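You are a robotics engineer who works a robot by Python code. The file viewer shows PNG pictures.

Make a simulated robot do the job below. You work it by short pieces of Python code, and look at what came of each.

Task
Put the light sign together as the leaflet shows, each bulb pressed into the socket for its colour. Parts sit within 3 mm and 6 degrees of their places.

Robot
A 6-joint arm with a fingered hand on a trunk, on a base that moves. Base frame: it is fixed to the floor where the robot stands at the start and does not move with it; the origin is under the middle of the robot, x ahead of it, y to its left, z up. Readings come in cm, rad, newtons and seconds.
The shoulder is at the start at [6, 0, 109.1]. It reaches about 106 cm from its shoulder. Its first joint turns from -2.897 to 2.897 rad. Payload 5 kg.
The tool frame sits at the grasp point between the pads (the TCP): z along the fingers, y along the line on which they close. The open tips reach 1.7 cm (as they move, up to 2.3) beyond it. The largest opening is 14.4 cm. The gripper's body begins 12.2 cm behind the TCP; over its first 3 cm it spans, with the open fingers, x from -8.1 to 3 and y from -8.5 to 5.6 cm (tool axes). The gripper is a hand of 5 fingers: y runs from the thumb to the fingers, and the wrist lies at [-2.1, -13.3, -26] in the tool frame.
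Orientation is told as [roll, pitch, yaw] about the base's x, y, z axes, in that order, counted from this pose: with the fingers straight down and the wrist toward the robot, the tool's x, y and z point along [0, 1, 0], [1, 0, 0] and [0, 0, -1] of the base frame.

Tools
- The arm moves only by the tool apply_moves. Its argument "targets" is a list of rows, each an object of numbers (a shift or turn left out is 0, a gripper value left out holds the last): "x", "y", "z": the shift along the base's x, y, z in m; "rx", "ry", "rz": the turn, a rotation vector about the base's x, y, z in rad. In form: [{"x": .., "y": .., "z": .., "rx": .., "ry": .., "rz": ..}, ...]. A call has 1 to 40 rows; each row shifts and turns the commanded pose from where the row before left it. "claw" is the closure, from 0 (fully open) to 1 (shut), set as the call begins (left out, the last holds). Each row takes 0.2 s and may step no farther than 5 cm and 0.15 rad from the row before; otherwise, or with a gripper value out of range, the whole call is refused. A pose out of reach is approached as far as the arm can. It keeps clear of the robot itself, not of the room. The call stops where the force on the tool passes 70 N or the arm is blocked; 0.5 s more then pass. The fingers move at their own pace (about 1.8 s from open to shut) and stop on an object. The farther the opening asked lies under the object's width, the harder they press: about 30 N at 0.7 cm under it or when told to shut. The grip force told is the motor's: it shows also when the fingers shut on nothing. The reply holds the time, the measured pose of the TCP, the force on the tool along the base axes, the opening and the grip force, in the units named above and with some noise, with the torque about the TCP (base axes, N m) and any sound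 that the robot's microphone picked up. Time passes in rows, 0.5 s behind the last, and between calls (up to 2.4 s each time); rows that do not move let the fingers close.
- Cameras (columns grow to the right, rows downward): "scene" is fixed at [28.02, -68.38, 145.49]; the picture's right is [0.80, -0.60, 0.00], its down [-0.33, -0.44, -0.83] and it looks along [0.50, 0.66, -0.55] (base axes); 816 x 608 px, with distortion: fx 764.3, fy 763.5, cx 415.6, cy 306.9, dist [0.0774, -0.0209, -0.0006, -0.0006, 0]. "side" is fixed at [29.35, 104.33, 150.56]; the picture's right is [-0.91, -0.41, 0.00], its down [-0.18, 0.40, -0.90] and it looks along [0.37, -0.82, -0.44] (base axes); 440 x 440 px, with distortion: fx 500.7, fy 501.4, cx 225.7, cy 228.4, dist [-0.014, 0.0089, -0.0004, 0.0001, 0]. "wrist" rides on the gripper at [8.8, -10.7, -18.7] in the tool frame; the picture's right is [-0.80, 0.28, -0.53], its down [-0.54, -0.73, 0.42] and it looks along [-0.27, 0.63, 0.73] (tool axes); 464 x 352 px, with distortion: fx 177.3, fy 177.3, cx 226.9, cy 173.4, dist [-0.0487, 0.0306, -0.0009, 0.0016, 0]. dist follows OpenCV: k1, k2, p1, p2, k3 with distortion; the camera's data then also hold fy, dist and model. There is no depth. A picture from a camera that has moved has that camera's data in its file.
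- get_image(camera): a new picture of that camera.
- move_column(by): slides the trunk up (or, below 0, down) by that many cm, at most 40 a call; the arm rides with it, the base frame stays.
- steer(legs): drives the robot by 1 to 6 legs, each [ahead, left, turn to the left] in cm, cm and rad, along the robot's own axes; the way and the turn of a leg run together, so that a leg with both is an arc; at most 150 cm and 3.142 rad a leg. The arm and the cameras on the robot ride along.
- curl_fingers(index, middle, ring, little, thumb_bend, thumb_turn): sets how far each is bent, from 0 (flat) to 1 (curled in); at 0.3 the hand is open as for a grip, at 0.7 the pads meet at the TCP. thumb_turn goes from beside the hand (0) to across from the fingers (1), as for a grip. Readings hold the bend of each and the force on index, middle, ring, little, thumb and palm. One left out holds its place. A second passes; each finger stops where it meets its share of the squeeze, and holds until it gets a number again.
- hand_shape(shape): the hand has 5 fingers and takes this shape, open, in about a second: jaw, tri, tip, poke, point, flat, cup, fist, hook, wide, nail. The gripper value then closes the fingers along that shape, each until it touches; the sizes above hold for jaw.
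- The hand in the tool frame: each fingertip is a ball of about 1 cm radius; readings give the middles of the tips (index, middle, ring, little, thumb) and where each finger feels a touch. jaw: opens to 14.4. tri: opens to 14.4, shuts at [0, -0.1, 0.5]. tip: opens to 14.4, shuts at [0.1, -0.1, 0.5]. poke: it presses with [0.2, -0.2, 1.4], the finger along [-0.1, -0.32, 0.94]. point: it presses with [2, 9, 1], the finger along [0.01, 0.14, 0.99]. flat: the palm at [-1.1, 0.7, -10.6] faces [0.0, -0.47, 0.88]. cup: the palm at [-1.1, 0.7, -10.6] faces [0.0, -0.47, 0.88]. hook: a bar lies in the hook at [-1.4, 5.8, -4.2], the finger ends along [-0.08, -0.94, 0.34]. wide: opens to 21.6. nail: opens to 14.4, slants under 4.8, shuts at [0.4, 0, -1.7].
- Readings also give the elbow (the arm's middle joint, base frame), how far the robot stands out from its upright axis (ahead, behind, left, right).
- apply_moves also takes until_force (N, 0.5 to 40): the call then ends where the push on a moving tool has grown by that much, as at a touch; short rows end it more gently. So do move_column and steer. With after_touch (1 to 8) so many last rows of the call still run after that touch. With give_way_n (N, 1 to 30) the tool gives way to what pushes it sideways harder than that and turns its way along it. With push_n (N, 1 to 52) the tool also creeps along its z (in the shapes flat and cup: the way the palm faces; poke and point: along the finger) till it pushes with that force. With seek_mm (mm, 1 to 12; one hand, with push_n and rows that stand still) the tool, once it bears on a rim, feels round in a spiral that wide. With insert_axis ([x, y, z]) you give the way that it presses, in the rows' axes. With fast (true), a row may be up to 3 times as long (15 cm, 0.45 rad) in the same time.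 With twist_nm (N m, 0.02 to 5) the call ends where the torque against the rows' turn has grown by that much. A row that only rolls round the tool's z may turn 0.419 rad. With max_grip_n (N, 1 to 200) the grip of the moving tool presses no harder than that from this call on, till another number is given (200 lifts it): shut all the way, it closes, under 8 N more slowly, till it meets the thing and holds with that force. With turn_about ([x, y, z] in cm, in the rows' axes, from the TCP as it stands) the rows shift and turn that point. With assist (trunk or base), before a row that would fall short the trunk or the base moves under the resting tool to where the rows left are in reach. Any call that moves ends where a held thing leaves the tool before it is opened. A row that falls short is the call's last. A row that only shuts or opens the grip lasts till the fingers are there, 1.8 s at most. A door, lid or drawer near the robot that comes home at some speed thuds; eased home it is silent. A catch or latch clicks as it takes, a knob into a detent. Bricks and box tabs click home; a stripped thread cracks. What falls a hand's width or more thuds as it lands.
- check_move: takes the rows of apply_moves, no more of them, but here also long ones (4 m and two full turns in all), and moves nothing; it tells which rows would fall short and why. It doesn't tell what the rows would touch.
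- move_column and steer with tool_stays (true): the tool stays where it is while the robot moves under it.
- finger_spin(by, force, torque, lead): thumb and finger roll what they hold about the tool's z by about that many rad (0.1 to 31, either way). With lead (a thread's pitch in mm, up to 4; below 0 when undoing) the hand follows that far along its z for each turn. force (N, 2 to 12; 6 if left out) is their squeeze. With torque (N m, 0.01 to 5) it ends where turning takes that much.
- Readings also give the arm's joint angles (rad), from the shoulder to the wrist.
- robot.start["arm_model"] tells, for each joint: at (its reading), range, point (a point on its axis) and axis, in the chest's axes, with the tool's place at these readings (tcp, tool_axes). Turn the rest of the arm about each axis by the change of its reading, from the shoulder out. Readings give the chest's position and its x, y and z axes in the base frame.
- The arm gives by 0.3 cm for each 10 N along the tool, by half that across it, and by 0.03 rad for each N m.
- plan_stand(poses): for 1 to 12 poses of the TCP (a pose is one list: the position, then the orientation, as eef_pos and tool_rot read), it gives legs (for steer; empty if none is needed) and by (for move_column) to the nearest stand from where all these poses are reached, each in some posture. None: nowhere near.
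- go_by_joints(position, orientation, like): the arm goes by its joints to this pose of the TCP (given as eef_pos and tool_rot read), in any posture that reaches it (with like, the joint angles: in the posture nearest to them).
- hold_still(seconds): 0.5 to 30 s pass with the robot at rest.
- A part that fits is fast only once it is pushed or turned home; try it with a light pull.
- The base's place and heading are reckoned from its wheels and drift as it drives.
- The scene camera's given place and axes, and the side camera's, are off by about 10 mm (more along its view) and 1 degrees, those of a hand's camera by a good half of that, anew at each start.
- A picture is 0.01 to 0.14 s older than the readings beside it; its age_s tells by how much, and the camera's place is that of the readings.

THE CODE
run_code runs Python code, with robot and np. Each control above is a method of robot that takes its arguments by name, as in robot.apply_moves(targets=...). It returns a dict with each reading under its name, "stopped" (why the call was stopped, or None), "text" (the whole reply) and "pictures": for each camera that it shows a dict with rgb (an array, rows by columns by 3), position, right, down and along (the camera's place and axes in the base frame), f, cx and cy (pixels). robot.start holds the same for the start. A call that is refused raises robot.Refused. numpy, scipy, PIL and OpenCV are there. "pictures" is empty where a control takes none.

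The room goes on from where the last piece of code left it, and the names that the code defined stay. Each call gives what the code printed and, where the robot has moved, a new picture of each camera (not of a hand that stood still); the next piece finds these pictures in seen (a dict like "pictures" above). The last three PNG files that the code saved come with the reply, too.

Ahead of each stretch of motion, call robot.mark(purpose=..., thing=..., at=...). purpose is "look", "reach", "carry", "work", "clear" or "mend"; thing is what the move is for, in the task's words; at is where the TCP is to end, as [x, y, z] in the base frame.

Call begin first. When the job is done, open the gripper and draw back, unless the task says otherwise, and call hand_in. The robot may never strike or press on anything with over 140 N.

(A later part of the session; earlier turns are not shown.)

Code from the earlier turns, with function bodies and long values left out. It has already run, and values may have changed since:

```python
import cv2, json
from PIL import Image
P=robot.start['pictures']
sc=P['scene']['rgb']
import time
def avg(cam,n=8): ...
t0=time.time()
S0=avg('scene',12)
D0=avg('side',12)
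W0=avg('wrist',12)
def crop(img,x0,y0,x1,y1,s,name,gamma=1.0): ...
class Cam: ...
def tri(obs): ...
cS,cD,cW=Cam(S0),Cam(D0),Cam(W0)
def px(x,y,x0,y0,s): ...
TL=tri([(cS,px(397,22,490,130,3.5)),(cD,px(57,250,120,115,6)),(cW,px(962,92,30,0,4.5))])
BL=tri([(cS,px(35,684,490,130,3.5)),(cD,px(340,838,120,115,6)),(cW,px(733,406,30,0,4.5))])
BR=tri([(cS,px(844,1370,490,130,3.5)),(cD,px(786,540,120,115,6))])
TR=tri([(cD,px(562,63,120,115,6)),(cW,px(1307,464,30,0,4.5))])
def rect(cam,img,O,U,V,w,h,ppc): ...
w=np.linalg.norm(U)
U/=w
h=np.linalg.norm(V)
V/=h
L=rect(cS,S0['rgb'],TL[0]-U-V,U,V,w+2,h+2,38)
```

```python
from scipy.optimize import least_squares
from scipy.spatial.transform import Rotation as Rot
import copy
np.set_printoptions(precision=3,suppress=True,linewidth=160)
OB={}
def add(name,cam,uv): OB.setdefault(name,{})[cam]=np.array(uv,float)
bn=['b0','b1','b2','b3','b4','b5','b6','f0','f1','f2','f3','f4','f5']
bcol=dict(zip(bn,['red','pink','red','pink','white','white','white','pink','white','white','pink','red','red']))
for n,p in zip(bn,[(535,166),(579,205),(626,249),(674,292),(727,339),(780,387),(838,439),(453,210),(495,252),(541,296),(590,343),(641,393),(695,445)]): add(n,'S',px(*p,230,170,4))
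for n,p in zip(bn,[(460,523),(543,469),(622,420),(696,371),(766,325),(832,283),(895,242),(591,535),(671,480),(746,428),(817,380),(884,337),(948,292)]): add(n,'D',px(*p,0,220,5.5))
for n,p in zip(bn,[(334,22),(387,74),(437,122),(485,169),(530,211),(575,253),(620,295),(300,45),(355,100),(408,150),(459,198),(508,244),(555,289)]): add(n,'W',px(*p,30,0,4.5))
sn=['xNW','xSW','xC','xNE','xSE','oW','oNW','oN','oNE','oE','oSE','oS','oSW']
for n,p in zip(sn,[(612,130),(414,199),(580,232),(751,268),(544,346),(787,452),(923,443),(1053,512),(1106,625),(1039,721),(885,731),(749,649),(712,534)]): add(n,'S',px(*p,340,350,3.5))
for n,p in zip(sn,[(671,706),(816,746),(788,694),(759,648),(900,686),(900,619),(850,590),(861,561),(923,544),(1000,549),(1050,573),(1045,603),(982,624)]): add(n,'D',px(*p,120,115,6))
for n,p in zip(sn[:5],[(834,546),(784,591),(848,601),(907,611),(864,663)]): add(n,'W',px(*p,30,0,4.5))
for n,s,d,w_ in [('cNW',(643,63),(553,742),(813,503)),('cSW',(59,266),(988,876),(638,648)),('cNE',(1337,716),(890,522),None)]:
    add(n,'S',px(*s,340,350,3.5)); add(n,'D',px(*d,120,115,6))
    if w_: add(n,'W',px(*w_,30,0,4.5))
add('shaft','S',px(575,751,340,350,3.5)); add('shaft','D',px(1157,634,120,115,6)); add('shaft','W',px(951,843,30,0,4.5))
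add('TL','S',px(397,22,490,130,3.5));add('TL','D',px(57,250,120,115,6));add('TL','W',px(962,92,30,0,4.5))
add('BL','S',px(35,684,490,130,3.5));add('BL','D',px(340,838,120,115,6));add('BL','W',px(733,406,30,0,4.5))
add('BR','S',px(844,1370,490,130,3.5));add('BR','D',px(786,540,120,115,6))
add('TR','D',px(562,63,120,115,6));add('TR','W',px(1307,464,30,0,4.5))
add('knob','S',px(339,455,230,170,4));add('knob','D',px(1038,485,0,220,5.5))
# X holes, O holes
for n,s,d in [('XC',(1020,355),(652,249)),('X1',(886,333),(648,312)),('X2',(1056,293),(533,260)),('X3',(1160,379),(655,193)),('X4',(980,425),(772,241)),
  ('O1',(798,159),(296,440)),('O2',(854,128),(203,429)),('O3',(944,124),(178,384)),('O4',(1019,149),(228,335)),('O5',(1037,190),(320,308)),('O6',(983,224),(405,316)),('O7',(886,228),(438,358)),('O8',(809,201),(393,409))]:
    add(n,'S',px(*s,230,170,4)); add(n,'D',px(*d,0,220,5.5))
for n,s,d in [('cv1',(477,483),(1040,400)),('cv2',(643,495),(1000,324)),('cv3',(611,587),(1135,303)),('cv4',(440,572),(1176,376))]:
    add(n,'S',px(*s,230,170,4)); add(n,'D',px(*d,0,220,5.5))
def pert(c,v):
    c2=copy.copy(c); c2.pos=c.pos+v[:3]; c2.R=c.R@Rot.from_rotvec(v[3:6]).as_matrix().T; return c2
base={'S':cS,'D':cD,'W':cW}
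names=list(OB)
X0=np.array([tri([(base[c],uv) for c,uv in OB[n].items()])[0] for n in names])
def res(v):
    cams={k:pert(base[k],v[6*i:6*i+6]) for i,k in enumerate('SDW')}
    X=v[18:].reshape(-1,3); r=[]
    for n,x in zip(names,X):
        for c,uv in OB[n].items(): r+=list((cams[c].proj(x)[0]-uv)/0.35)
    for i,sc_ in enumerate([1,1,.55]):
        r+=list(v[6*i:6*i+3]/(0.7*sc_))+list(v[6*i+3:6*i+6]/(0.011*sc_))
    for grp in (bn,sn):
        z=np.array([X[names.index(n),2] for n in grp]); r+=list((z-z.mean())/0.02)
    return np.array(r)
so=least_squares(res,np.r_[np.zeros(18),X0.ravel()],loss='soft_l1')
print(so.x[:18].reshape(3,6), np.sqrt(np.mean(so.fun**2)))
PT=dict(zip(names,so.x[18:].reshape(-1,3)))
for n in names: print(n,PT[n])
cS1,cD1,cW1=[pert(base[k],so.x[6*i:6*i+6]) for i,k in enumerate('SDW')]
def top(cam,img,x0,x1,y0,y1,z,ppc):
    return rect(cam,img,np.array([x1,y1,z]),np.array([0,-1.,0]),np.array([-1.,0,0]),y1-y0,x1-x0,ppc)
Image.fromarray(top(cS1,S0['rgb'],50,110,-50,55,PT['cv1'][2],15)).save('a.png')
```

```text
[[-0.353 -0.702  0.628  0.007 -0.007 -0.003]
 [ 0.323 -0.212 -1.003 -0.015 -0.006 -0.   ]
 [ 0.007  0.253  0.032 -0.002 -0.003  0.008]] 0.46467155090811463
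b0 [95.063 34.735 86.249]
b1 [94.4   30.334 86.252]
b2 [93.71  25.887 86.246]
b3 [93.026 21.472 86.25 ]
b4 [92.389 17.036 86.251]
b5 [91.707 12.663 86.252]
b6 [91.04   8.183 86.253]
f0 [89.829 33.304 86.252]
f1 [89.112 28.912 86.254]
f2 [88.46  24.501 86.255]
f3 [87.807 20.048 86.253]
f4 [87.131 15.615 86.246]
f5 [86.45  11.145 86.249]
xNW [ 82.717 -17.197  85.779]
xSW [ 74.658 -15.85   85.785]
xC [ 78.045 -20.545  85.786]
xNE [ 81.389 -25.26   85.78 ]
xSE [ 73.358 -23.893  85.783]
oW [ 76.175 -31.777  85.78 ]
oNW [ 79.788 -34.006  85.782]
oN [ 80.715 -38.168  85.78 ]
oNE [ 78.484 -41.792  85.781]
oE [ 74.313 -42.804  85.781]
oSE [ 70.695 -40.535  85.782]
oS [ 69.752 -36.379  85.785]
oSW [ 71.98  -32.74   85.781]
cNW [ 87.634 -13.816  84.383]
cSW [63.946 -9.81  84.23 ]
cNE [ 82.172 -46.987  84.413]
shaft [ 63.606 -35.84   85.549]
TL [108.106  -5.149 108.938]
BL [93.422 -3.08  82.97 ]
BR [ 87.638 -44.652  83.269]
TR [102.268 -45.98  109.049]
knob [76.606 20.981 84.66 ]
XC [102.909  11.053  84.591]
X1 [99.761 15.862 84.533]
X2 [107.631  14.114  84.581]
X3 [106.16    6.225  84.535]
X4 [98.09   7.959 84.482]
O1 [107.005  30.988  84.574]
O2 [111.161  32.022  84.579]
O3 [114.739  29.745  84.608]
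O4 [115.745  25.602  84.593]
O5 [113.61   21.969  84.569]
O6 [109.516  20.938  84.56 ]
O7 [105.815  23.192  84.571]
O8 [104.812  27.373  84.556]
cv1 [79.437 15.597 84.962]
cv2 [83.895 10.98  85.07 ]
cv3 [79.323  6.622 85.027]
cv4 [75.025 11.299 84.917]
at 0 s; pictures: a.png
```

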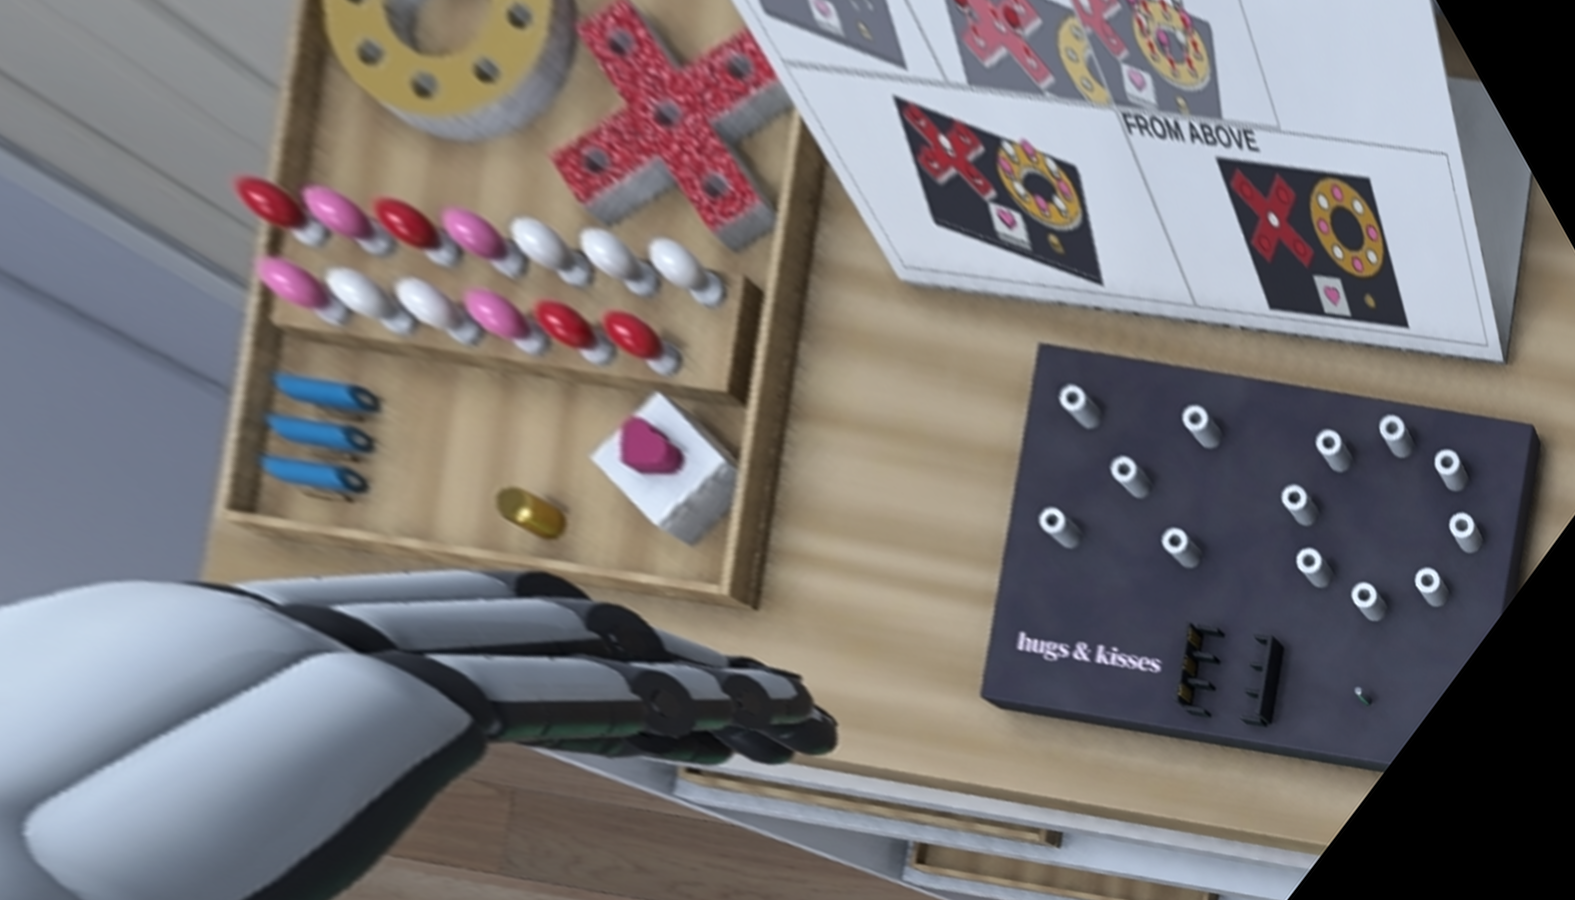

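```python
AM=robot.start['arm_model']
q0=np.array(AM['at']); JP=np.array(AM['point']); JA=np.array(AM['axis']); JR=np.array(AM['range'])
R0=np.array([[0,1,0],[1,0,0],[0,0,-1.]]).T   # columns: tool x,y,z in base
def toolR(rpy): return Rot.from_euler('xyz',rpy).as_matrix()@R0
def fk(q,pts=False):
    R=np.eye(3); t=np.zeros(3); out=[]
    for i in range(7):
        out.append(R@JP[i]+t)
        if i==2: continue
        Ri=Rot.from_rotvec(JA[i]/np.linalg.norm(JA[i])*(q[i]-q0[i])).as_matrix()
        t=t+R@(JP[i]-Ri@JP[i]); R=R@Ri
    p=R@np.array(AM['tcp'])+t; Rt=R@np.array(AM['tool_axes']).T
    return (p,Rt,np.array(out)) if pts else (p,Rt)
idx=[0,1,3,4,5,6]
def ik(p,R,chest,head,qi=None):
    Rc=Rot.from_euler('z',head).as_matrix(); pc=Rc.T@(np.array(p)-chest); Rt=Rc.T@R
    qi=q0.copy() if qi is None else np.array(qi,float)
    def f(x):
        q=qi.copy(); q[idx]=x; a,b=fk(q)
        return np.r_[a-pc,30*Rot.from_matrix(b@Rt.T).as_rotvec()]
    s=least_squares(f,np.clip(qi[idx],JR[idx,0]+1e-4,JR[idx,1]-1e-4),bounds=(JR[idx,0],JR[idx,1]))
    q=qi.copy(); q[idx]=s.x
    return q,np.linalg.norm(s.fun)
th=np.radians(-8.6)
# table edge / shelf check
for nm,c,uv in [('S',cS1,[(290,415),(388,603),(223,243)]),('D',cD1,[(162,403),(378,201)])]:
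    X=c.onz(uv,83.1); print(nm,X, X[:,0]*np.cos(th)+X[:,1]*np.sin(th))
poses={'bat':([79,33,84],th),'hold':([65,-27,85],th),'cover':([79.4,11,84],th+0.6),'cover2':([79.4,11,84],th-0.95),'ring':([105,27,84],th),'X':([103,11,84],th),'b0':([95,35,86],th),'oE':([74,-43,88],th),'oN':([81,-38,88],th),'shaft':([63.6,-36,85.5],th)}
for bx,by,hd,cz in [(24,2,th,109),(22,2,0,109),(24,2,th,115),(24,2,th,100)]:
    print(bx,by,hd,cz)
    for n,(p,y) in poses.items():
        q,e=ik(p,toolR([0,0,y]),np.array([bx,by,cz]),hd); print('  ',n,q,round(e,2))
print(robot.plan_stand(poses=[list(p)+[0,0,y] for p,y in poses.values()]))
crop(S0['rgb'],0,130,330,480,4,'a.png')
```

```text
S [[ 59.166  -2.092  83.1  ]
 [ 53.373 -31.116  83.1  ]
 [ 72.258  44.292  83.1  ]] [58.814 57.426 64.823]
D [[ 67.903  47.292  83.1  ]
 [ 48.21  -66.694  83.1  ]] [60.068 57.641]
24 2 -0.15009831567151233 109
   bat [-0.879  0.443  0.     2.013  2.152 -0.618 -1.126] 0.0
   hold [ 0.768  0.169  0.     2.394  1.266  0.508 -2.164] 0.0
   cover [-0.207  0.257  0.     2.307  1.629  0.271 -2.089] 0.0
   cover2 [-0.615  0.418  0.     2.055  2.536 -1.042 -0.644] 0.0
   ring [-0.547  0.885  0.     1.243  2.645 -0.624 -1.945] 0.0
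   X [-0.313  0.718  0.     1.542  2.601 -0.368 -2.187] 0.0
   b0 [-0.73   0.718  0.     1.484  2.504 -0.679 -1.624] 0.0
   oE [ 0.816  0.5    0.     1.793  0.757  0.671 -1.72 ] 0.0
   oN [ 0.657  0.512  0.     1.773  0.756  0.565 -1.536] 0.0
   shaft [ 0.924  0.301  0.     2.185  1.014  0.634 -2.094] 0.0
22 2 0 109
   bat [-0.689  0.461  0.     1.983  2.152 -0.596 -1.175] 0.0
   hold [ 0.892  0.21   0.     2.337  1.251  0.494 -2.115] 0.0
   cover [-0.032  0.295  0.     2.249  1.521  0.285 -2.006] 0.0
   cover2 [-0.43   0.445  0.     2.01   2.529 -1.035 -0.682] 0.0
   ring [-0.373  0.929  0.     1.163  2.7   -0.644 -2.011] 0.0
   X [-0.143  0.761  0.     1.465  2.687 -0.391 -2.278] 0.0
   b0 [-0.551  0.748  0.     1.433  2.535 -0.678 -1.683] 0.0
   oE [ 0.946  0.542  0.     1.724  0.723  0.676 -1.667] 0.0
   oN [ 0.793  0.558  0.     1.698  0.708  0.578 -1.477] 0.0
   shaft [ 1.045  0.337  0.     2.13   1.     0.624 -2.044] 0.0
24 2 -0.15009831567151233 115
   bat [-0.879  0.573  0.     2.005  1.934 -0.573 -0.902] 0.0
   hold [ 0.768  0.341  0.     2.389  1.624  0.508 -2.558] 0.0
   cover [-0.207  0.418  0.     2.298  2.137  0.34  -2.65 ] 0.0
   cover2 [-0.615  0.552  0.     2.046  2.421 -0.952 -0.538] 0.0
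   ring [-0.547  0.98   0.     1.233  2.525 -0.548 -1.851] 0.0
   X [-0.313  0.822  0.     1.534  2.357 -0.286 -1.976] 0.0
   b0 [-0.73   0.816  0.     1.484  2.363 -0.606 -1.502] 0.0
   oE [ 0.816  0.606  0.     1.801  0.937  0.599 -1.887] 0.0
   oN [ 0.657  0.618  0.     1.781  0.97   0.493 -1.734] 0.0
   shaft [ 0.924  0.443  0.     2.183  1.26   0.589 -2.351] 0.0
24 2 -0.15009831567151233 100
   bat [-0.879  0.278  0.     1.979  2.443 -0.742 -1.401] 0.0
   hold [ 0.768 -0.043  0.     2.346  0.779  0.63  -1.684] 0.0
   cover [-0.207  0.053  0.     2.268  0.753  0.363 -1.231] 0.0
   cover2 [-0.614  0.248  0.     2.019 -1.111  1.209  1.701] 0.0
   ring [-0.547  0.773  0.     1.203 -0.733  0.772  0.686] 0.0
   X [-0.313  0.59   0.     1.507 -0.566  0.532  0.508] 0.0
   b0 [-0.73   0.602  0.     1.435 -0.88   0.824  0.942] 0.0
   oE [ 0.816  0.371  0.     1.735  0.529  0.819 -1.529] 0.0
   oN [ 0.657  0.385  0.     1.714  0.5    0.719 -1.325] 0.0
   shaft [ 0.924  0.123  0.     2.139  0.696  0.77  -1.791] 0.0
{'stopped': None, 'text': 'legs: [[22.5, 7.5, 0.0]]\nby: 0.0', 'legs': [[22.5, 7.5, 0.0]], 'by': 0.0, 'pictures': {}}
at 0 s; pictures: scene, wrist, side, a.png
```

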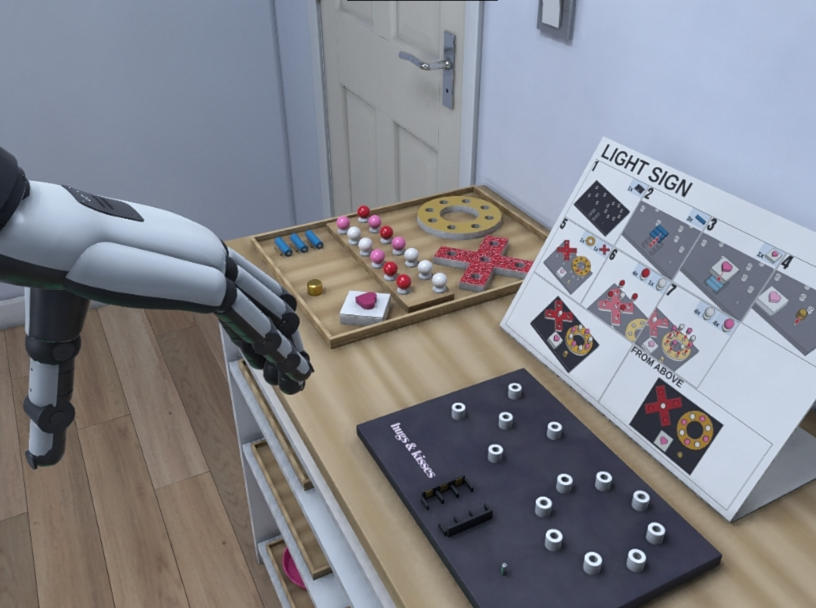

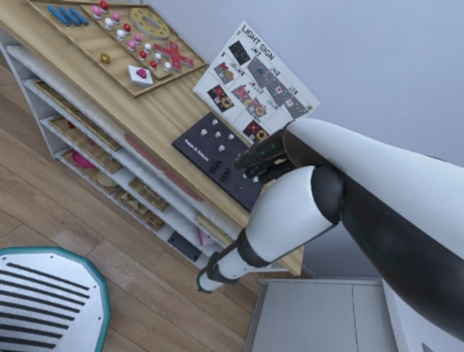

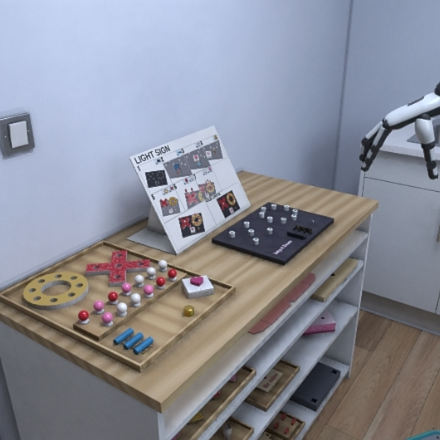

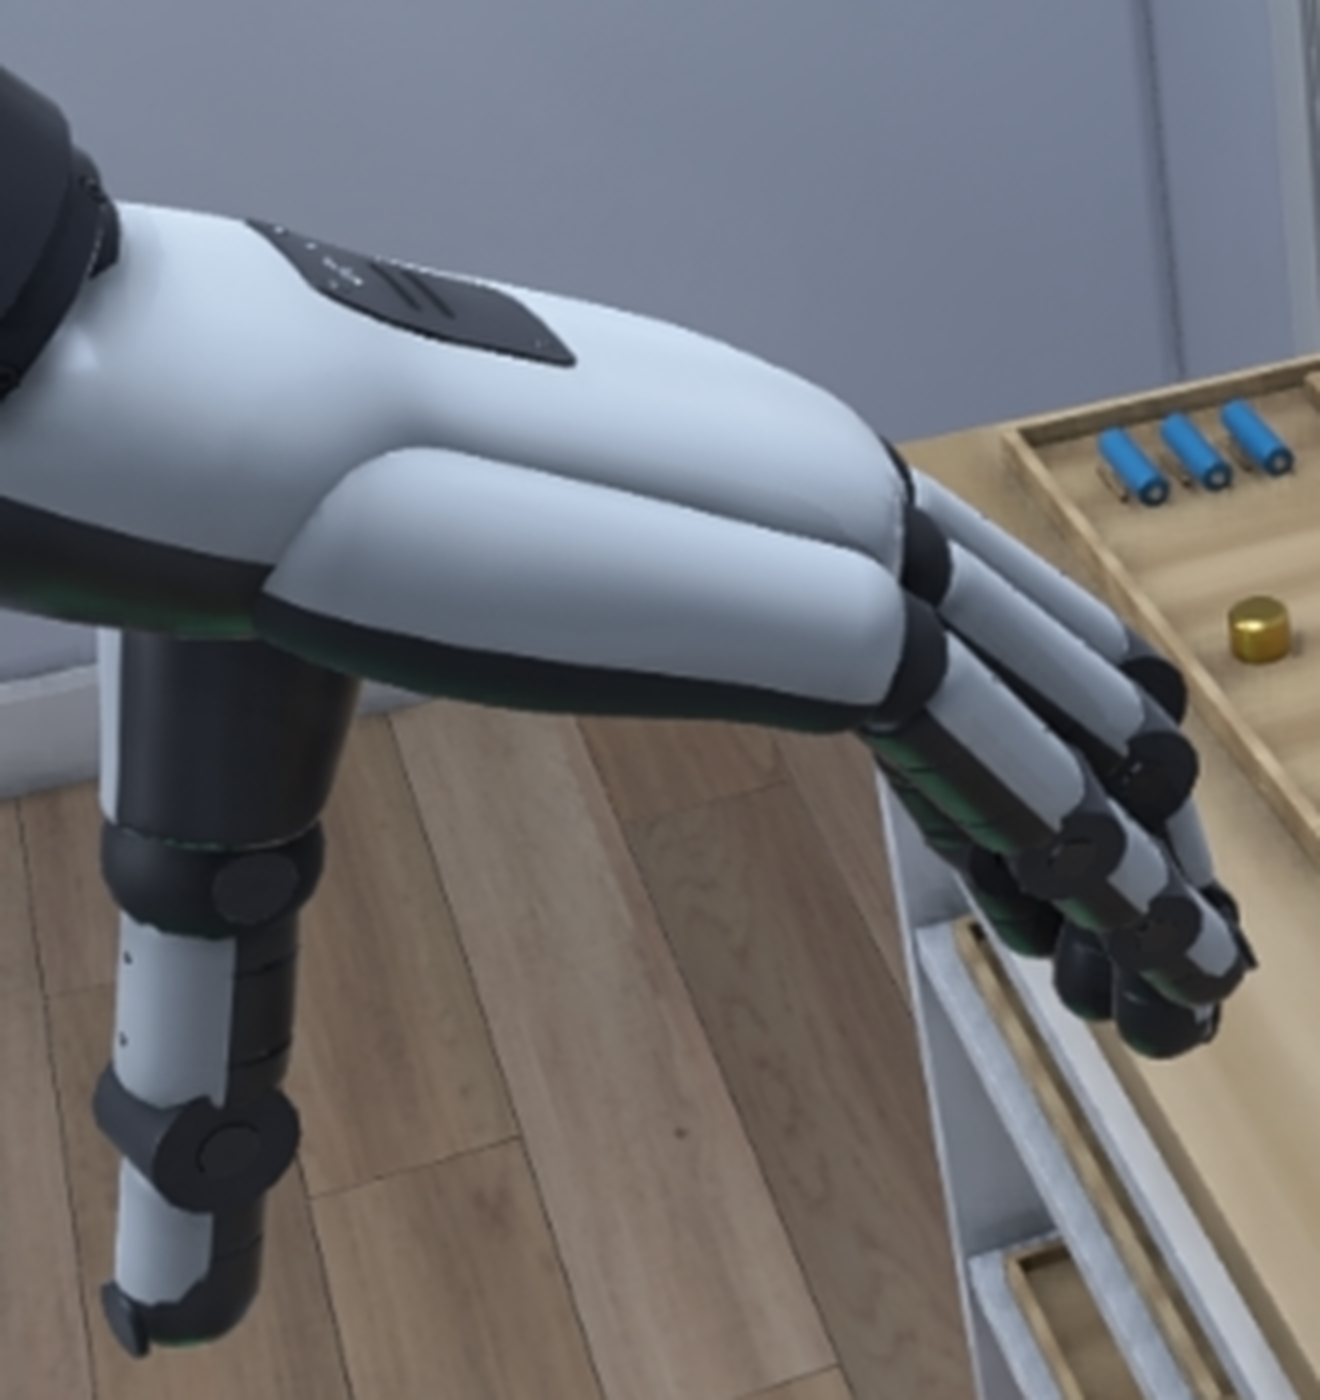

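```python
def path_eval(chest,hd,way,qs):
    q=qs.copy(); rows=[]
    for (p0,y0),(p1,y1) in zip(way[:-1],way[1:]):
        for s in np.linspace(0,1,8):
            q,e=ik(np.array(p0)*(1-s)+np.array(p1)*s,toolR([0,0,y0*(1-s)+y1*s]),chest,hd,q); rows.append(np.r_[q,e])
    rows=np.array(rows); return rows.min(0),rows.max(0)
way=[([61,-18,98],0),([79,33,84],th),([65,-27,85],th),([79.4,11,84],-0.77),([65,-27,86],1.42),([76.6,21,84],th),([63.6,-36,85.5],th),([103,11,84],th),([78,-20,86],th),([105.3,26,84],th),([70,-36,86],th),([95,35,86],th),([81,-38,88],th),([86,11,86],th)]
for bx,by,cz in [(22,5,102),(22,5,98),(22,5,94),(22,8,96)]:
    print(bx,by,cz,*path_eval(np.array([bx,by,cz]),0,way,q0),sep='\n   ')
a=crop(S0['rgb'],410,465,520,585,9,None,0.55)
Image.fromarray(a).save('a.png')
a=crop(S0['rgb'],265,220,335,265,14,None);b=crop(S0['rgb'],300,272,400,330,9.8,None)
Image.fromarray(np.vstack([a,b[:,:980]])).save('b.png')
print(cW1.onz([(0,250),(45,245),(90,262),(110,290),(110,320),(100,350)],30))
print(cW1.onz([(0,250),(45,245),(90,262),(110,290),(110,320),(100,350)],15))
print(cW1.onz([(54,157),(200,268),(140,222)],0),cD1.onz([(349,378),(300,440)],0))
```

```text
22
   5
   102
   [-0.639 -0.437  0.     1.196 -1.198  0.135 -3.002  0.   ]
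   [1.078 0.807 0.    2.517 0.919 1.794 1.604 0.41 ]
22
   5
   98
   [-0.639 -0.484  0.     1.163 -1.109  0.274 -3.002  0.   ]
   [1.078 0.767 0.    2.478 0.691 1.885 1.466 0.65 ]
22
   5
   94
   [-0.639 -0.514  0.     1.116 -1.062  0.407 -3.002  0.   ]
   [1.077 0.735 0.    2.427 0.561 1.977 1.339 0.996]
22
   8
   96
   [-0.586 -0.459  0.     1.19  -1.075  0.332 -3.002  0.   ]
   [1.106 0.721 0.    2.434 0.618 1.959 1.369 1.677]
[[ 25.456  17.189  30.   ]
 [ 30.517   8.565  30.   ]
 [ 30.776  -8.21   30.   ]
 [ 24.892 -21.057  30.   ]
 [ 16.825 -27.153  30.   ]
 [  9.299 -29.481  30.   ]]
[[ 24.985  22.014  15.   ]
 [ 30.822  12.069  15.   ]
 [ 31.121  -7.276  15.   ]
 [ 24.335 -22.091  15.   ]
 [ 15.033 -29.121  15.   ]
 [  6.353 -31.806  15.   ]]
[[ 71.098  46.474   0.   ]
 [ 52.515 -67.809  -0.   ]
 [ 61.21  -16.511   0.   ]] [[ 50.114 -69.392   0.   ]
 [ 59.696 -28.924   0.   ]]
at 0 s; pictures: a.png, b.png
```

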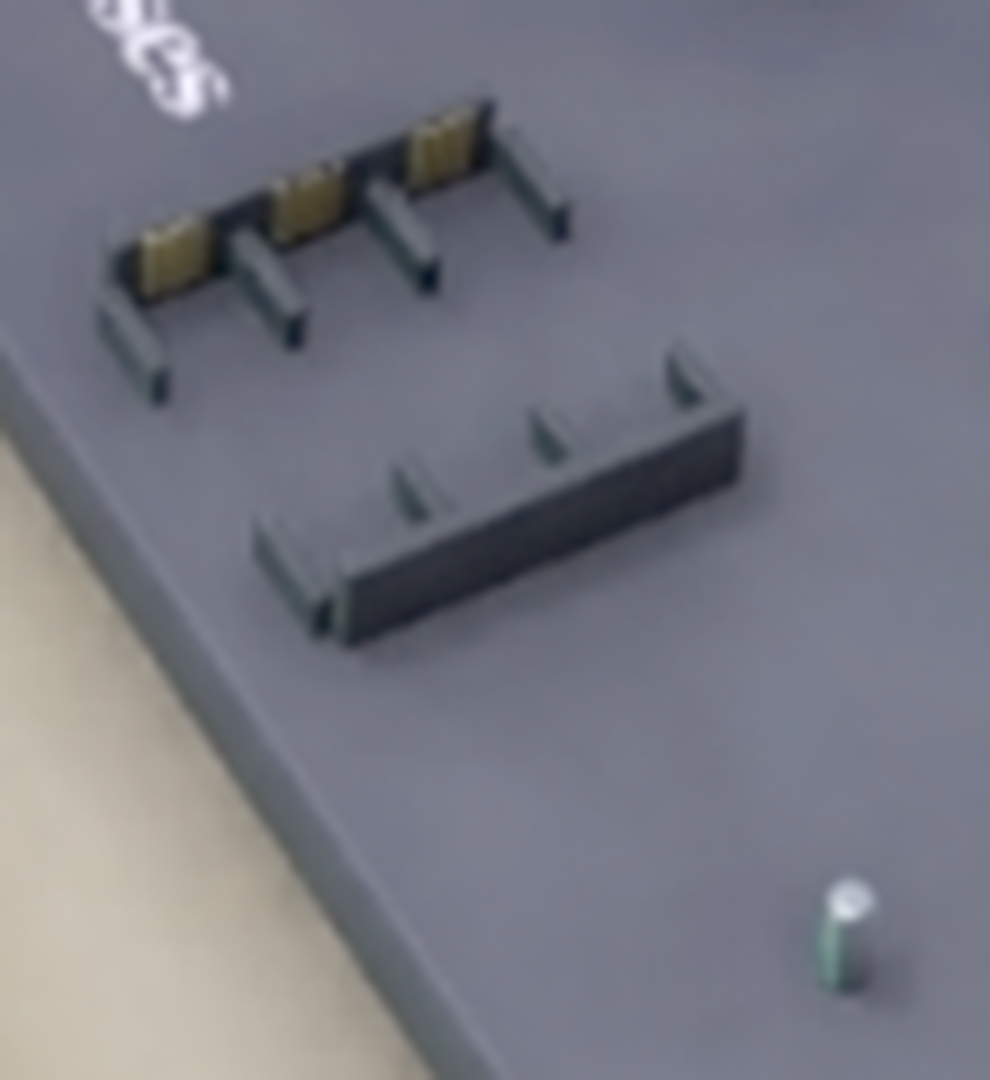

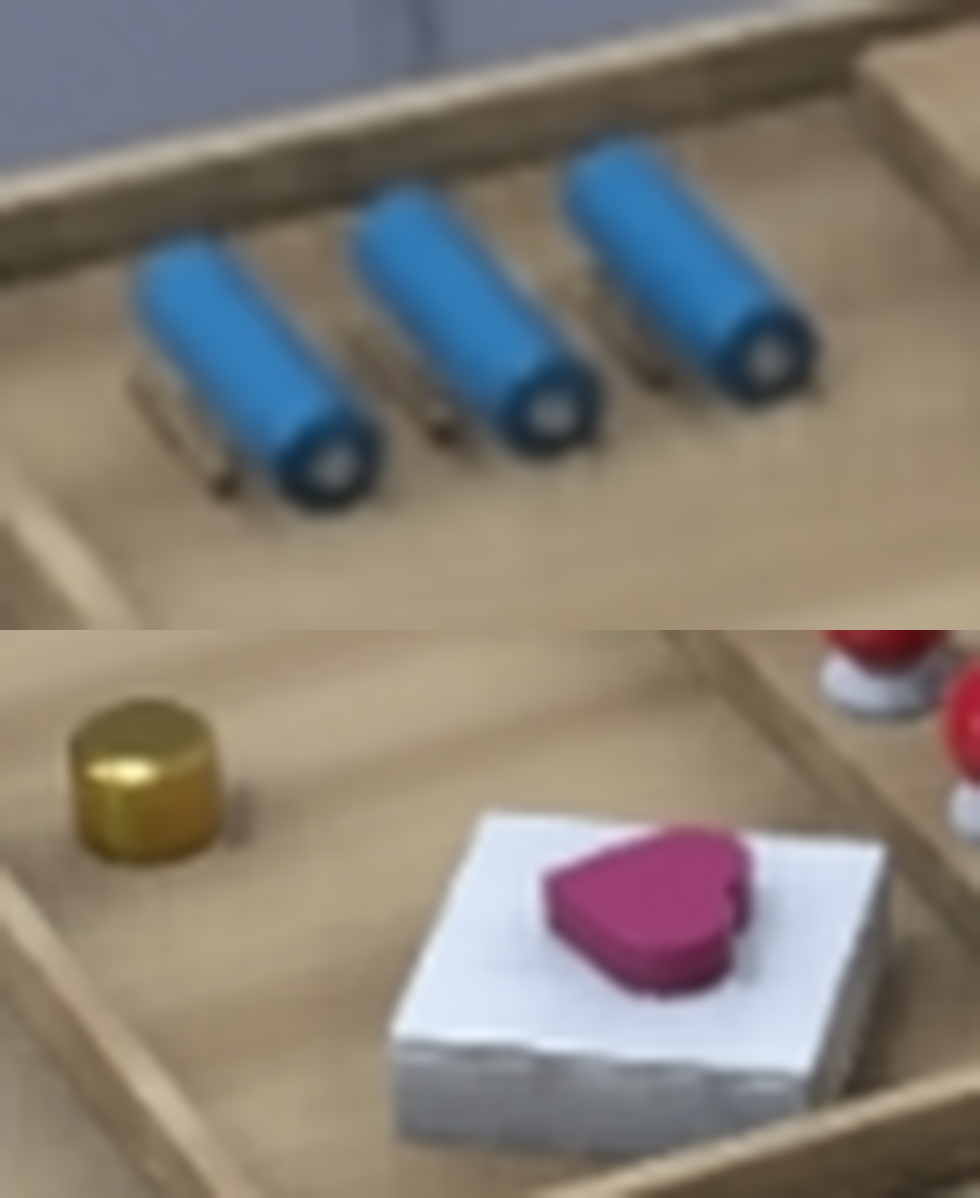

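```python
for i in range(3):
    r=robot.get_image(camera='wrist'); p=r['pictures']['wrist']; print(p['position'],p['right'],p['along'])
print(r['text'])
LOG=[]
def show(r,full=False):
    global last
    last=r; LOG.append({k:v for k,v in r.items() if k!='pictures'})
    if full: print(r['text']); return r
    ks=['t','eef_pos','tool_rot','wrist_force','wrist_torque','grip_width','finger_force']
    print(' | '.join(f"{k}:{r.get(k)}" for k in ks), '| stop:',r['stopped'])
    ex=[l for l in r['text'].split('\n') if l.split(':')[0] not in robot.start and not l.startswith('stands')]
    ft=r.get('fingertips')
    if ft: print('   idx',ft[0],'th',ft[4],'ff',r.get('finger forces'),*ex)
    return r
robot.mark(purpose='reach',thing='batteries (drive to the working stand)',at=[61,-18,97])
show(robot.steer(legs=[[22,5,0]]),True)
V={}
V['start']=dict(S=S0,D=D0,W=W0,r=robot.start)
def snap(name,n=4,cams='SDW'):
    d={'r':LOG[-1]}
    for c,nm in (('S','scene'),('D','side'),('W','wrist')):
        if c in cams: d[c]=avg(nm,n)
    V[name]=d; return d
snap('drive')
show(robot.move_column(by=-12),True)
snap('col');
```

```text
[ 28.52 -14.56 127.89] [ 0.285 -0.797  0.532] [ 0.626 -0.265 -0.734]
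[ 28.52 -14.56 127.89] [ 0.285 -0.797  0.532] [ 0.626 -0.265 -0.734]
[ 28.52 -14.56 127.89] [ 0.285 -0.797  0.532] [ 0.626 -0.265 -0.734]
taken
t: 1.8
eef_pos: [61.13, -18.59, 109.27]
tool_rot: [-0.002, 0.001, -0.006]
wrist_force: [-0.6, 0.3, 0.2]
wrist_torque: [0.01, -0.05, 0.03]
grip_width: 14.39
finger_force: 0.1
shape: jaw
bend: [0.3, 0.3, 0.3, 0.3, 0.3, 0.97]
finger forces: [0.1, 0.0, 0.0, 0.0, 0.1, 0.0]
fingertips: [[0.89, 8.11, 0.5], [-1.59, 8.17, 0.59], [-3.91, 8.34, 0.03], [-6.1, 8.03, -2.55], [-0.02, -8.28, 0.32]]
joint angles: [0.906, -0.342, 0.0, 2.215, 0.33, 1.096, -1.496]
elbow: [23.06, 11.35, 143.97]
trunk travel left (down, up): [-50.0, 9.0]
robot x, y, heading: [21.97, 4.99, -0.004]
stands out: [49.9, 31.9, 31.9, 32.1]
chest position: [21.96, 4.89, 109.04]
chest axes: [[1.0, -0.0042, 0.0005], [0.0042, 1.0, 0.0001], [-0.0005, -0.0001, 1.0]]
t: 3.8
eef_pos: [61.27, -18.33, 97.26]
tool_rot: [-0.002, 0.001, -0.004]
wrist_force: [-0.1, 0.4, -0.3]
wrist_torque: [0.01, -0.03, -0.02]
grip_width: 14.39
finger_force: 0.1
shape: jaw
bend: [0.3, 0.3, 0.3, 0.3, 0.3, 0.97]
finger forces: [0.0, 0.0, 0.1, 0.0, 0.0, 0.0]
fingertips: [[0.89, 8.11, 0.5], [-1.59, 8.17, 0.59], [-3.91, 8.34, 0.03], [-6.1, 8.03, -2.55], [-0.02, -8.28, 0.32]]
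joint angles: [0.904, -0.34, 0.0, 2.215, 0.333, 1.093, -1.497]
elbow: [22.86, 11.54, 131.85]
trunk travel left (down, up): [-38.0, 21.0]
robot x, y, heading: [21.98, 5.0, -0.004]
stands out: [50.0, 31.9, 31.9, 32.1]
chest position: [22.06, 4.84, 97.18]
chest axes: [[1.0, -0.0041, -0.0001], [0.0041, 1.0, 0.0], [0.0001, 0.0, 1.0]]
at 4 s; pictures: scene, wrist, side
```

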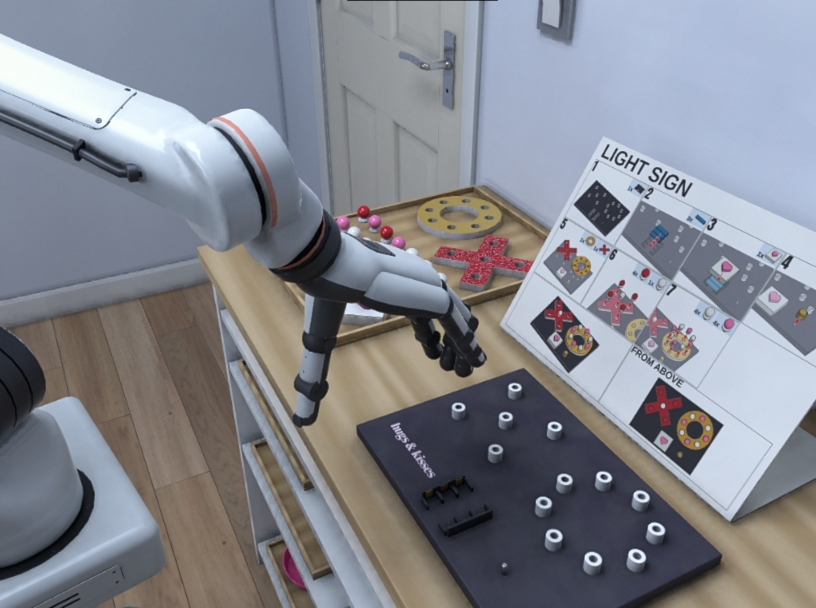

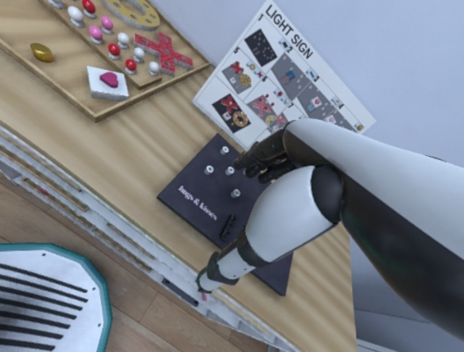

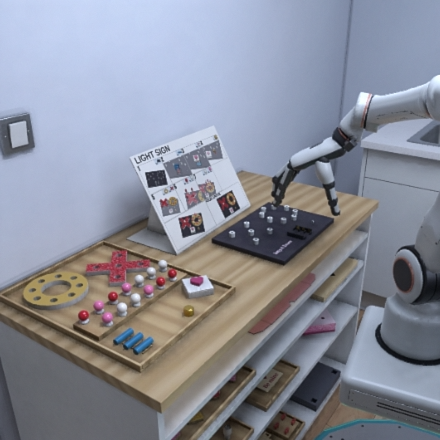

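```python
for k in V:
    c=Cam(V[k]['W']); r=V[k]['r']; Rt=toolR(r['tool_rot'])
    print(k,V[k]['W']['position'], 'cam in tool',Rt.T@(c.pos-np.array(r['eef_pos'])), (c.R@Rt).ravel())
    q=np.array(r['joint angles']); p,R=fk(q); Rc=np.array(r['chest axes']).T
    print('   fk',Rc@p+np.array(r['chest position']),r['eef_pos'])
# commanded pose bookkeeping
def rows_to(p0,R0_,p1,R1,step=3.5,astep=0.12,n=None,ease=True):
    d=np.array(p1,float)-p0; rv=Rot.from_matrix(R1@R0_.T).as_rotvec()
    if n is None: n=max(1,int(np.ceil(max(np.linalg.norm(d)/step,np.linalg.norm(rv)/astep))))
    return [dict(x=d[0]/n/100,y=d[1]/n/100,z=d[2]/n/100,rx=rv[0]/n,ry=rv[1]/n,rz=rv[2]/n) for i in range(n)]
print(robot.check_move(targets=[dict(x=0.17,y=0.51,z=-0.05,rz=-0.146)])['text'])
robot.mark(purpose='reach',thing='first battery',at=[78,33,92])
show(robot.hand_shape(shape='nail'),True)
snap('nail_open');
```

```text
start [ 28.52 -14.56 127.89] cam in tool [  8.56 -10.72 -18.68] [-0.797  0.286 -0.532 -0.542 -0.726  0.423 -0.265  0.626  0.733]
   fk [ 39.202 -23.195 109.126] [39.24, -23.12, 109.21]
drive [ 50.36  -9.78 127.88] cam in tool [  8.708 -10.841 -18.617] [-0.796  0.287 -0.533 -0.545 -0.724  0.424 -0.264  0.628  0.732]
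   fk [ 60.996 -18.487 109.204] [61.13, -18.59, 109.27]
col [ 50.69  -9.64 115.92] cam in tool [  8.61  -10.633 -18.667] [-0.798  0.282 -0.532 -0.54  -0.725  0.427 -0.266  0.628  0.731]
   fk [ 61.21  -18.521  97.274] [61.27, -18.33, 97.26]
would fall short: row 1 (row 1: the arm would meet the robot's body; short by 48.3 cm and 0.14 rad; another posture of the arm reaches the last pose; with assist the robot looks for a place from which the rows are in reach)
fingertips at the last pose, as now bent (base frame): [[86.3, 32.2, 91.7], [86.1, 29.7, 91.6], [85.8, 27.4, 92.2], [85.2, 25.3, 94.8], [70.0, 33.8, 91.9]]
t: 4.7
eef_pos: [61.25, -18.32, 97.25]
tool_rot: [-0.003, 0.001, -0.006]
wrist_force: [-0.8, 0.2, 0.4]
wrist_torque: [-0.01, 0.01, 0.01]
grip_width: 13.99
finger_force: 0.2
shape: nail
bend: [0.32, 0.9, 0.94, 0.93, 0.31, 0.97]
finger forces: [0.0, 0.1, 0.1, 0.1, 0.0, 0.0]
fingertips: [[-0.01, 7.71, 0.58], [-1.24, -0.38, -6.08], [-3.62, -1.02, -7.53], [-5.2, -1.46, -8.16], [-0.02, -8.28, 0.32]]
joint angles: [0.904, -0.34, 0.0, 2.217, 0.333, 1.093, -1.496]
elbow: [23.16, 10.93, 131.66]
trunk travel left (down, up): [-38.0, 21.0]
robot x, y, heading: [21.98, 5.0, -0.004]
stands out: [48.2, 31.9, 31.9, 32.1]
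chest position: [22.06, 4.84, 97.18]
chest axes: [[1.0, -0.0042, -0.0001], [0.0042, 1.0, 0.0], [0.0001, 0.0, 1.0]]
at 5 s; pictures: scene, wrist, side
```

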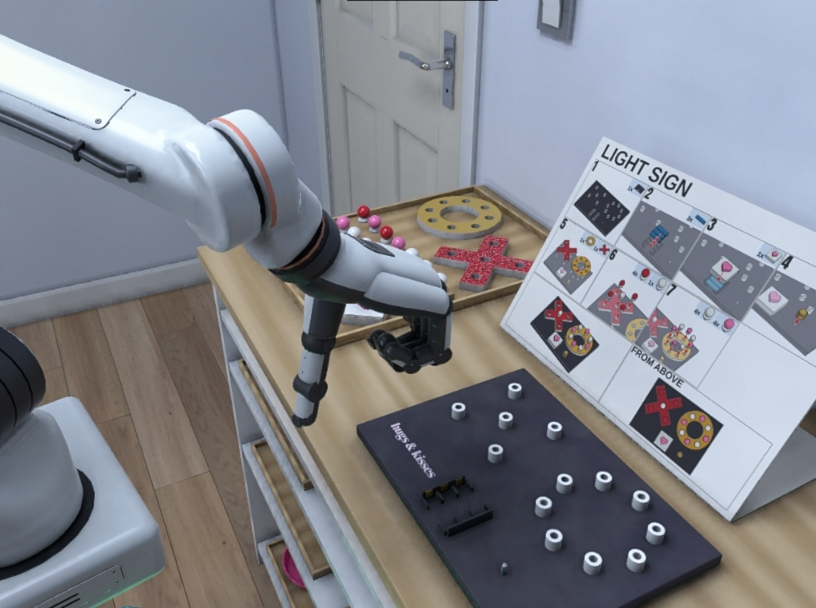

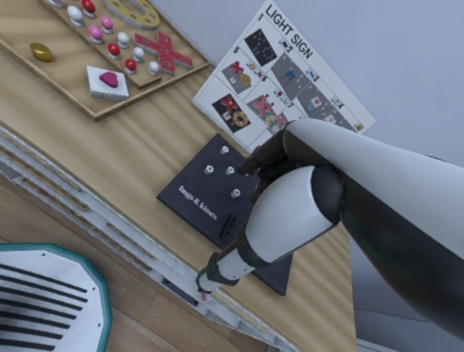

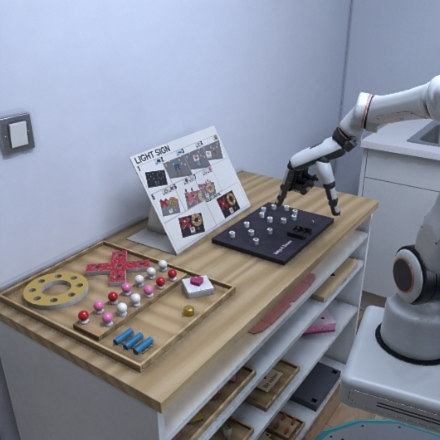

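```python
from scipy.interpolate import CubicSpline, PchipInterpolator
CMD=dict(p=np.array([61.25,-18.42,97.25]),R=toolR([-0.002,0.001,-0.005]))
def mkrows(pts,Rs):
    rows=[]
    for i in range(1,len(pts)):
        d=(pts[i]-pts[i-1])/100; rv=Rot.from_matrix(Rs[i]@Rs[i-1].T).as_rotvec()
        rows.append(dict(x=float(d[0]),y=float(d[1]),z=float(d[2]),rx=float(rv[0]),ry=float(rv[1]),rz=float(rv[2])))
    return rows
def plan(way,R1=None,vmax=4.5,amax=0.12,rspan=(0,1),nmin=1,p0=None,Rstart=None):
    """smooth path through waypoints (pchip on chord length) with eased speed"""
    p0=CMD['p'] if p0 is None else p0; Ra=CMD['R'] if Rstart is None else Rstart
    W=np.array([p0]+[np.array(w,float) for w in way]); R1=Ra if R1 is None else R1
    s=np.r_[0,np.cumsum(np.maximum(np.linalg.norm(np.diff(W,axis=0),axis=1),1e-6))]
    f=PchipInterpolator(s,W) if len(W)>2 else (lambda t: W[0]+np.outer(t/s[-1],W[1]-W[0]))
    tt=np.linspace(0,s[-1],400); PP=f(tt); al=np.r_[0,np.cumsum(np.linalg.norm(np.diff(PP,axis=0),axis=1)+1e-9)]
    rv=Rot.from_matrix(R1@Ra.T).as_rotvec()
    for n in range(nmin,41):
        wgt=np.array([min(1,0.45*(i+1)+0.05,0.35*(n-i)) for i in range(n)]); u=np.r_[0,np.cumsum(wgt)]/wgt.sum()
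        pts=np.array([np.interp(u*al[-1],al,PP[:,k]) for k in range(3)]).T
        ur=np.clip((u-rspan[0])/(rspan[1]-rspan[0]),0,1)
        if np.linalg.norm(np.diff(pts,axis=0),axis=1).max()<=vmax and np.diff(ur).max()*np.linalg.norm(rv)<=amax: break
    Rs=[Rot.from_rotvec(rv*x).as_matrix()@Ra for x in ur]
    return mkrows(pts,Rs),pts,Rs
def go(way,R1=None,claw=None,check=True,still=0,kw={},**k):
    rows,pts,Rs=plan(way,R1,**k)
    rows=rows+[dict(x=0.0) for i in range(still)]
    if check:
        t=robot.check_move(targets=rows)['text']
        if 'fall short' in t and 'no row' not in t.lower(): print('CHECK:',t); return None
    if claw is not None: rows[0]['claw']=float(claw)
    r=robot.apply_moves(targets=rows,**kw)
    if r['stopped'] is None: CMD['p']=pts[-1].copy(); CMD['R']=Rs[-1]
    else: print('STOPPED',r['stopped']); CMD['p']=np.array(r['eef_pos']); CMD['R']=toolR(r['tool_rot'])
    return show(r)
for via in ([68,5,96],[72,5,96],[76,5,96]):
    rows,pts,Rs=plan([via,[78,33,93]],toolR([0,0,th]))
    print(len(rows),robot.check_move(targets=rows)['text'])
# battery positions
for i,(s_,d_) in enumerate([((335,462),(752,722)),((553,412),(696,694)),((768,358),(640,668))]):
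    e1=cS1.onz(px(*s_,265,220,14),83.95)[0]; e2=cD1.onz(px(*d_,0,220,5.5),83.95)[0]
    print(e1,e2,np.linalg.norm(e1-e2))
```

```text
14 would fall short: row 2, 3, 4, 5, 6, 7, 8, 9, 10, 11, 12, 13, 14 (row 2: the arm would meet the robot's body; short by 1.3 cm and 0.0 rad; another posture of the arm reaches the last pose; with assist the robot looks for a place from which the rows are in reach)
fingertips at the last pose, as now bent (base frame): [[85.5, 31.8, 92.5], [77.4, 31.7, 99.1], [76.3, 29.5, 100.6], [75.8, 28.0, 101.1], [69.8, 34.2, 92.7]]
14 would fall short: row 3, 4, 5, 6, 7, 8, 9, 10, 11, 12, 13, 14 (row 3: the arm would meet the robot's body; short by 2.6 cm and 0.0 rad; another posture of the arm reaches the last pose; with assist the robot looks for a place from which the rows are in reach)
fingertips at the last pose, as now bent (base frame): [[85.5, 31.8, 92.5], [77.4, 31.7, 99.1], [76.3, 29.5, 100.6], [75.8, 28.0, 101.1], [69.8, 34.2, 92.7]]
15 every row is in reach
fingertips at the last pose, as now bent (base frame): [[85.5, 31.8, 92.5], [77.4, 31.7, 99.1], [76.4, 29.5, 100.6], [75.8, 28.0, 101.1], [69.8, 34.2, 92.7]]
[78.854 33.181 83.95 ] [79.496 37.897 83.95 ] 4.759421786338157
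[81.557 32.702 83.95 ] [82.299 37.404 83.95 ] 4.7601622009826015
[84.331 32.323 83.95 ] [85.112 36.998 83.95 ] 4.739642675971134
at 5 s; pictures: scene, wrist, side
```

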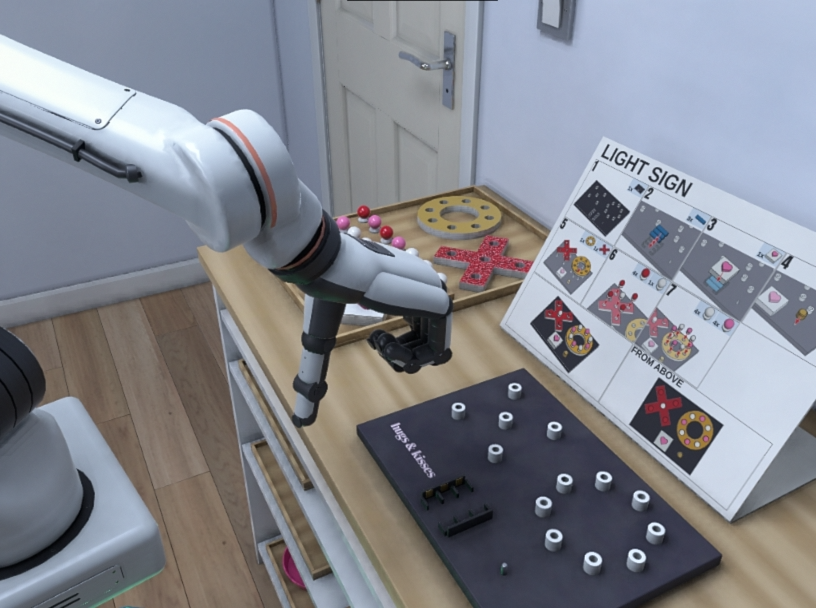

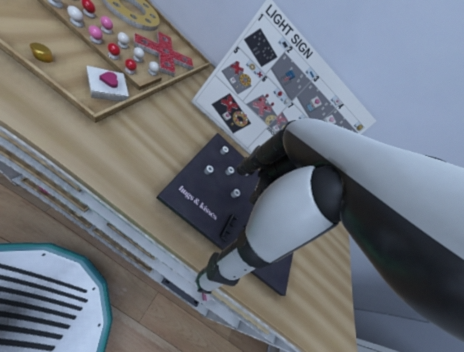

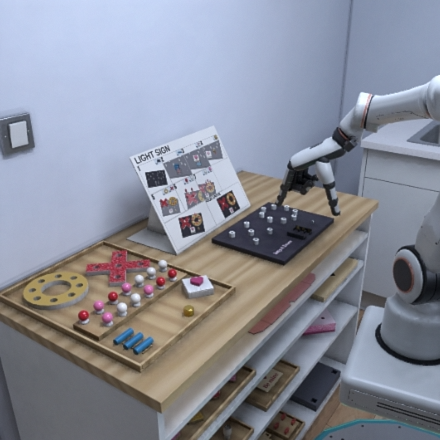

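```python
def chk(seq):
    pts=[CMD['p']]+[np.array(p,float) for p,y in seq]; Rs=[CMD['R']]+[toolR([0,0,y]) if np.isscalar(y) else y for p,y in seq]
    return robot.check_move(targets=mkrows(pts,Rs))['text'].split('\n')[0]
print(chk([([65,-27,90],th),([63.5,-27,83],th)]))
print(chk([([65,-27,90],th),([63.5,-36,83],th)]))
print(chk([([77,-10,93],th),([77,11,93],th),([79,11,83],-0.8)]))
print(chk([([77,-10,93],th),([77,21,93],th),([76.5,21,82],th)]))
print(chk([([77,-10,93],th),([77,21,93],th),([103,11,90],th),([103,11,82],th),([105,27,90],th),([105,27,82],th),([110,27,82],th)]))
print(chk([([77,-10,93],th),([81,-38,93],th),([81,-38,86],th),([74,-43,86],th),([70,-36,84],th)]))
print(chk([([65,-27,90],th),([72,-12,92],th),([77,5,92],th),([79,35,90],th)]))
print(chk([([65,-27,90],th),([79,35,90],th)]))
print(chk([([65,-27,88],th),([73,0,88],th),([79,35,88],th)]))
```

```text
every row is in reach
every row is in reach
every row is in reach
every row is in reach
every row is in reach
every row is in reach
every row is in reach
every row is in reach
every row is in reach
at 5 s; pictures: scene, wrist, side
```

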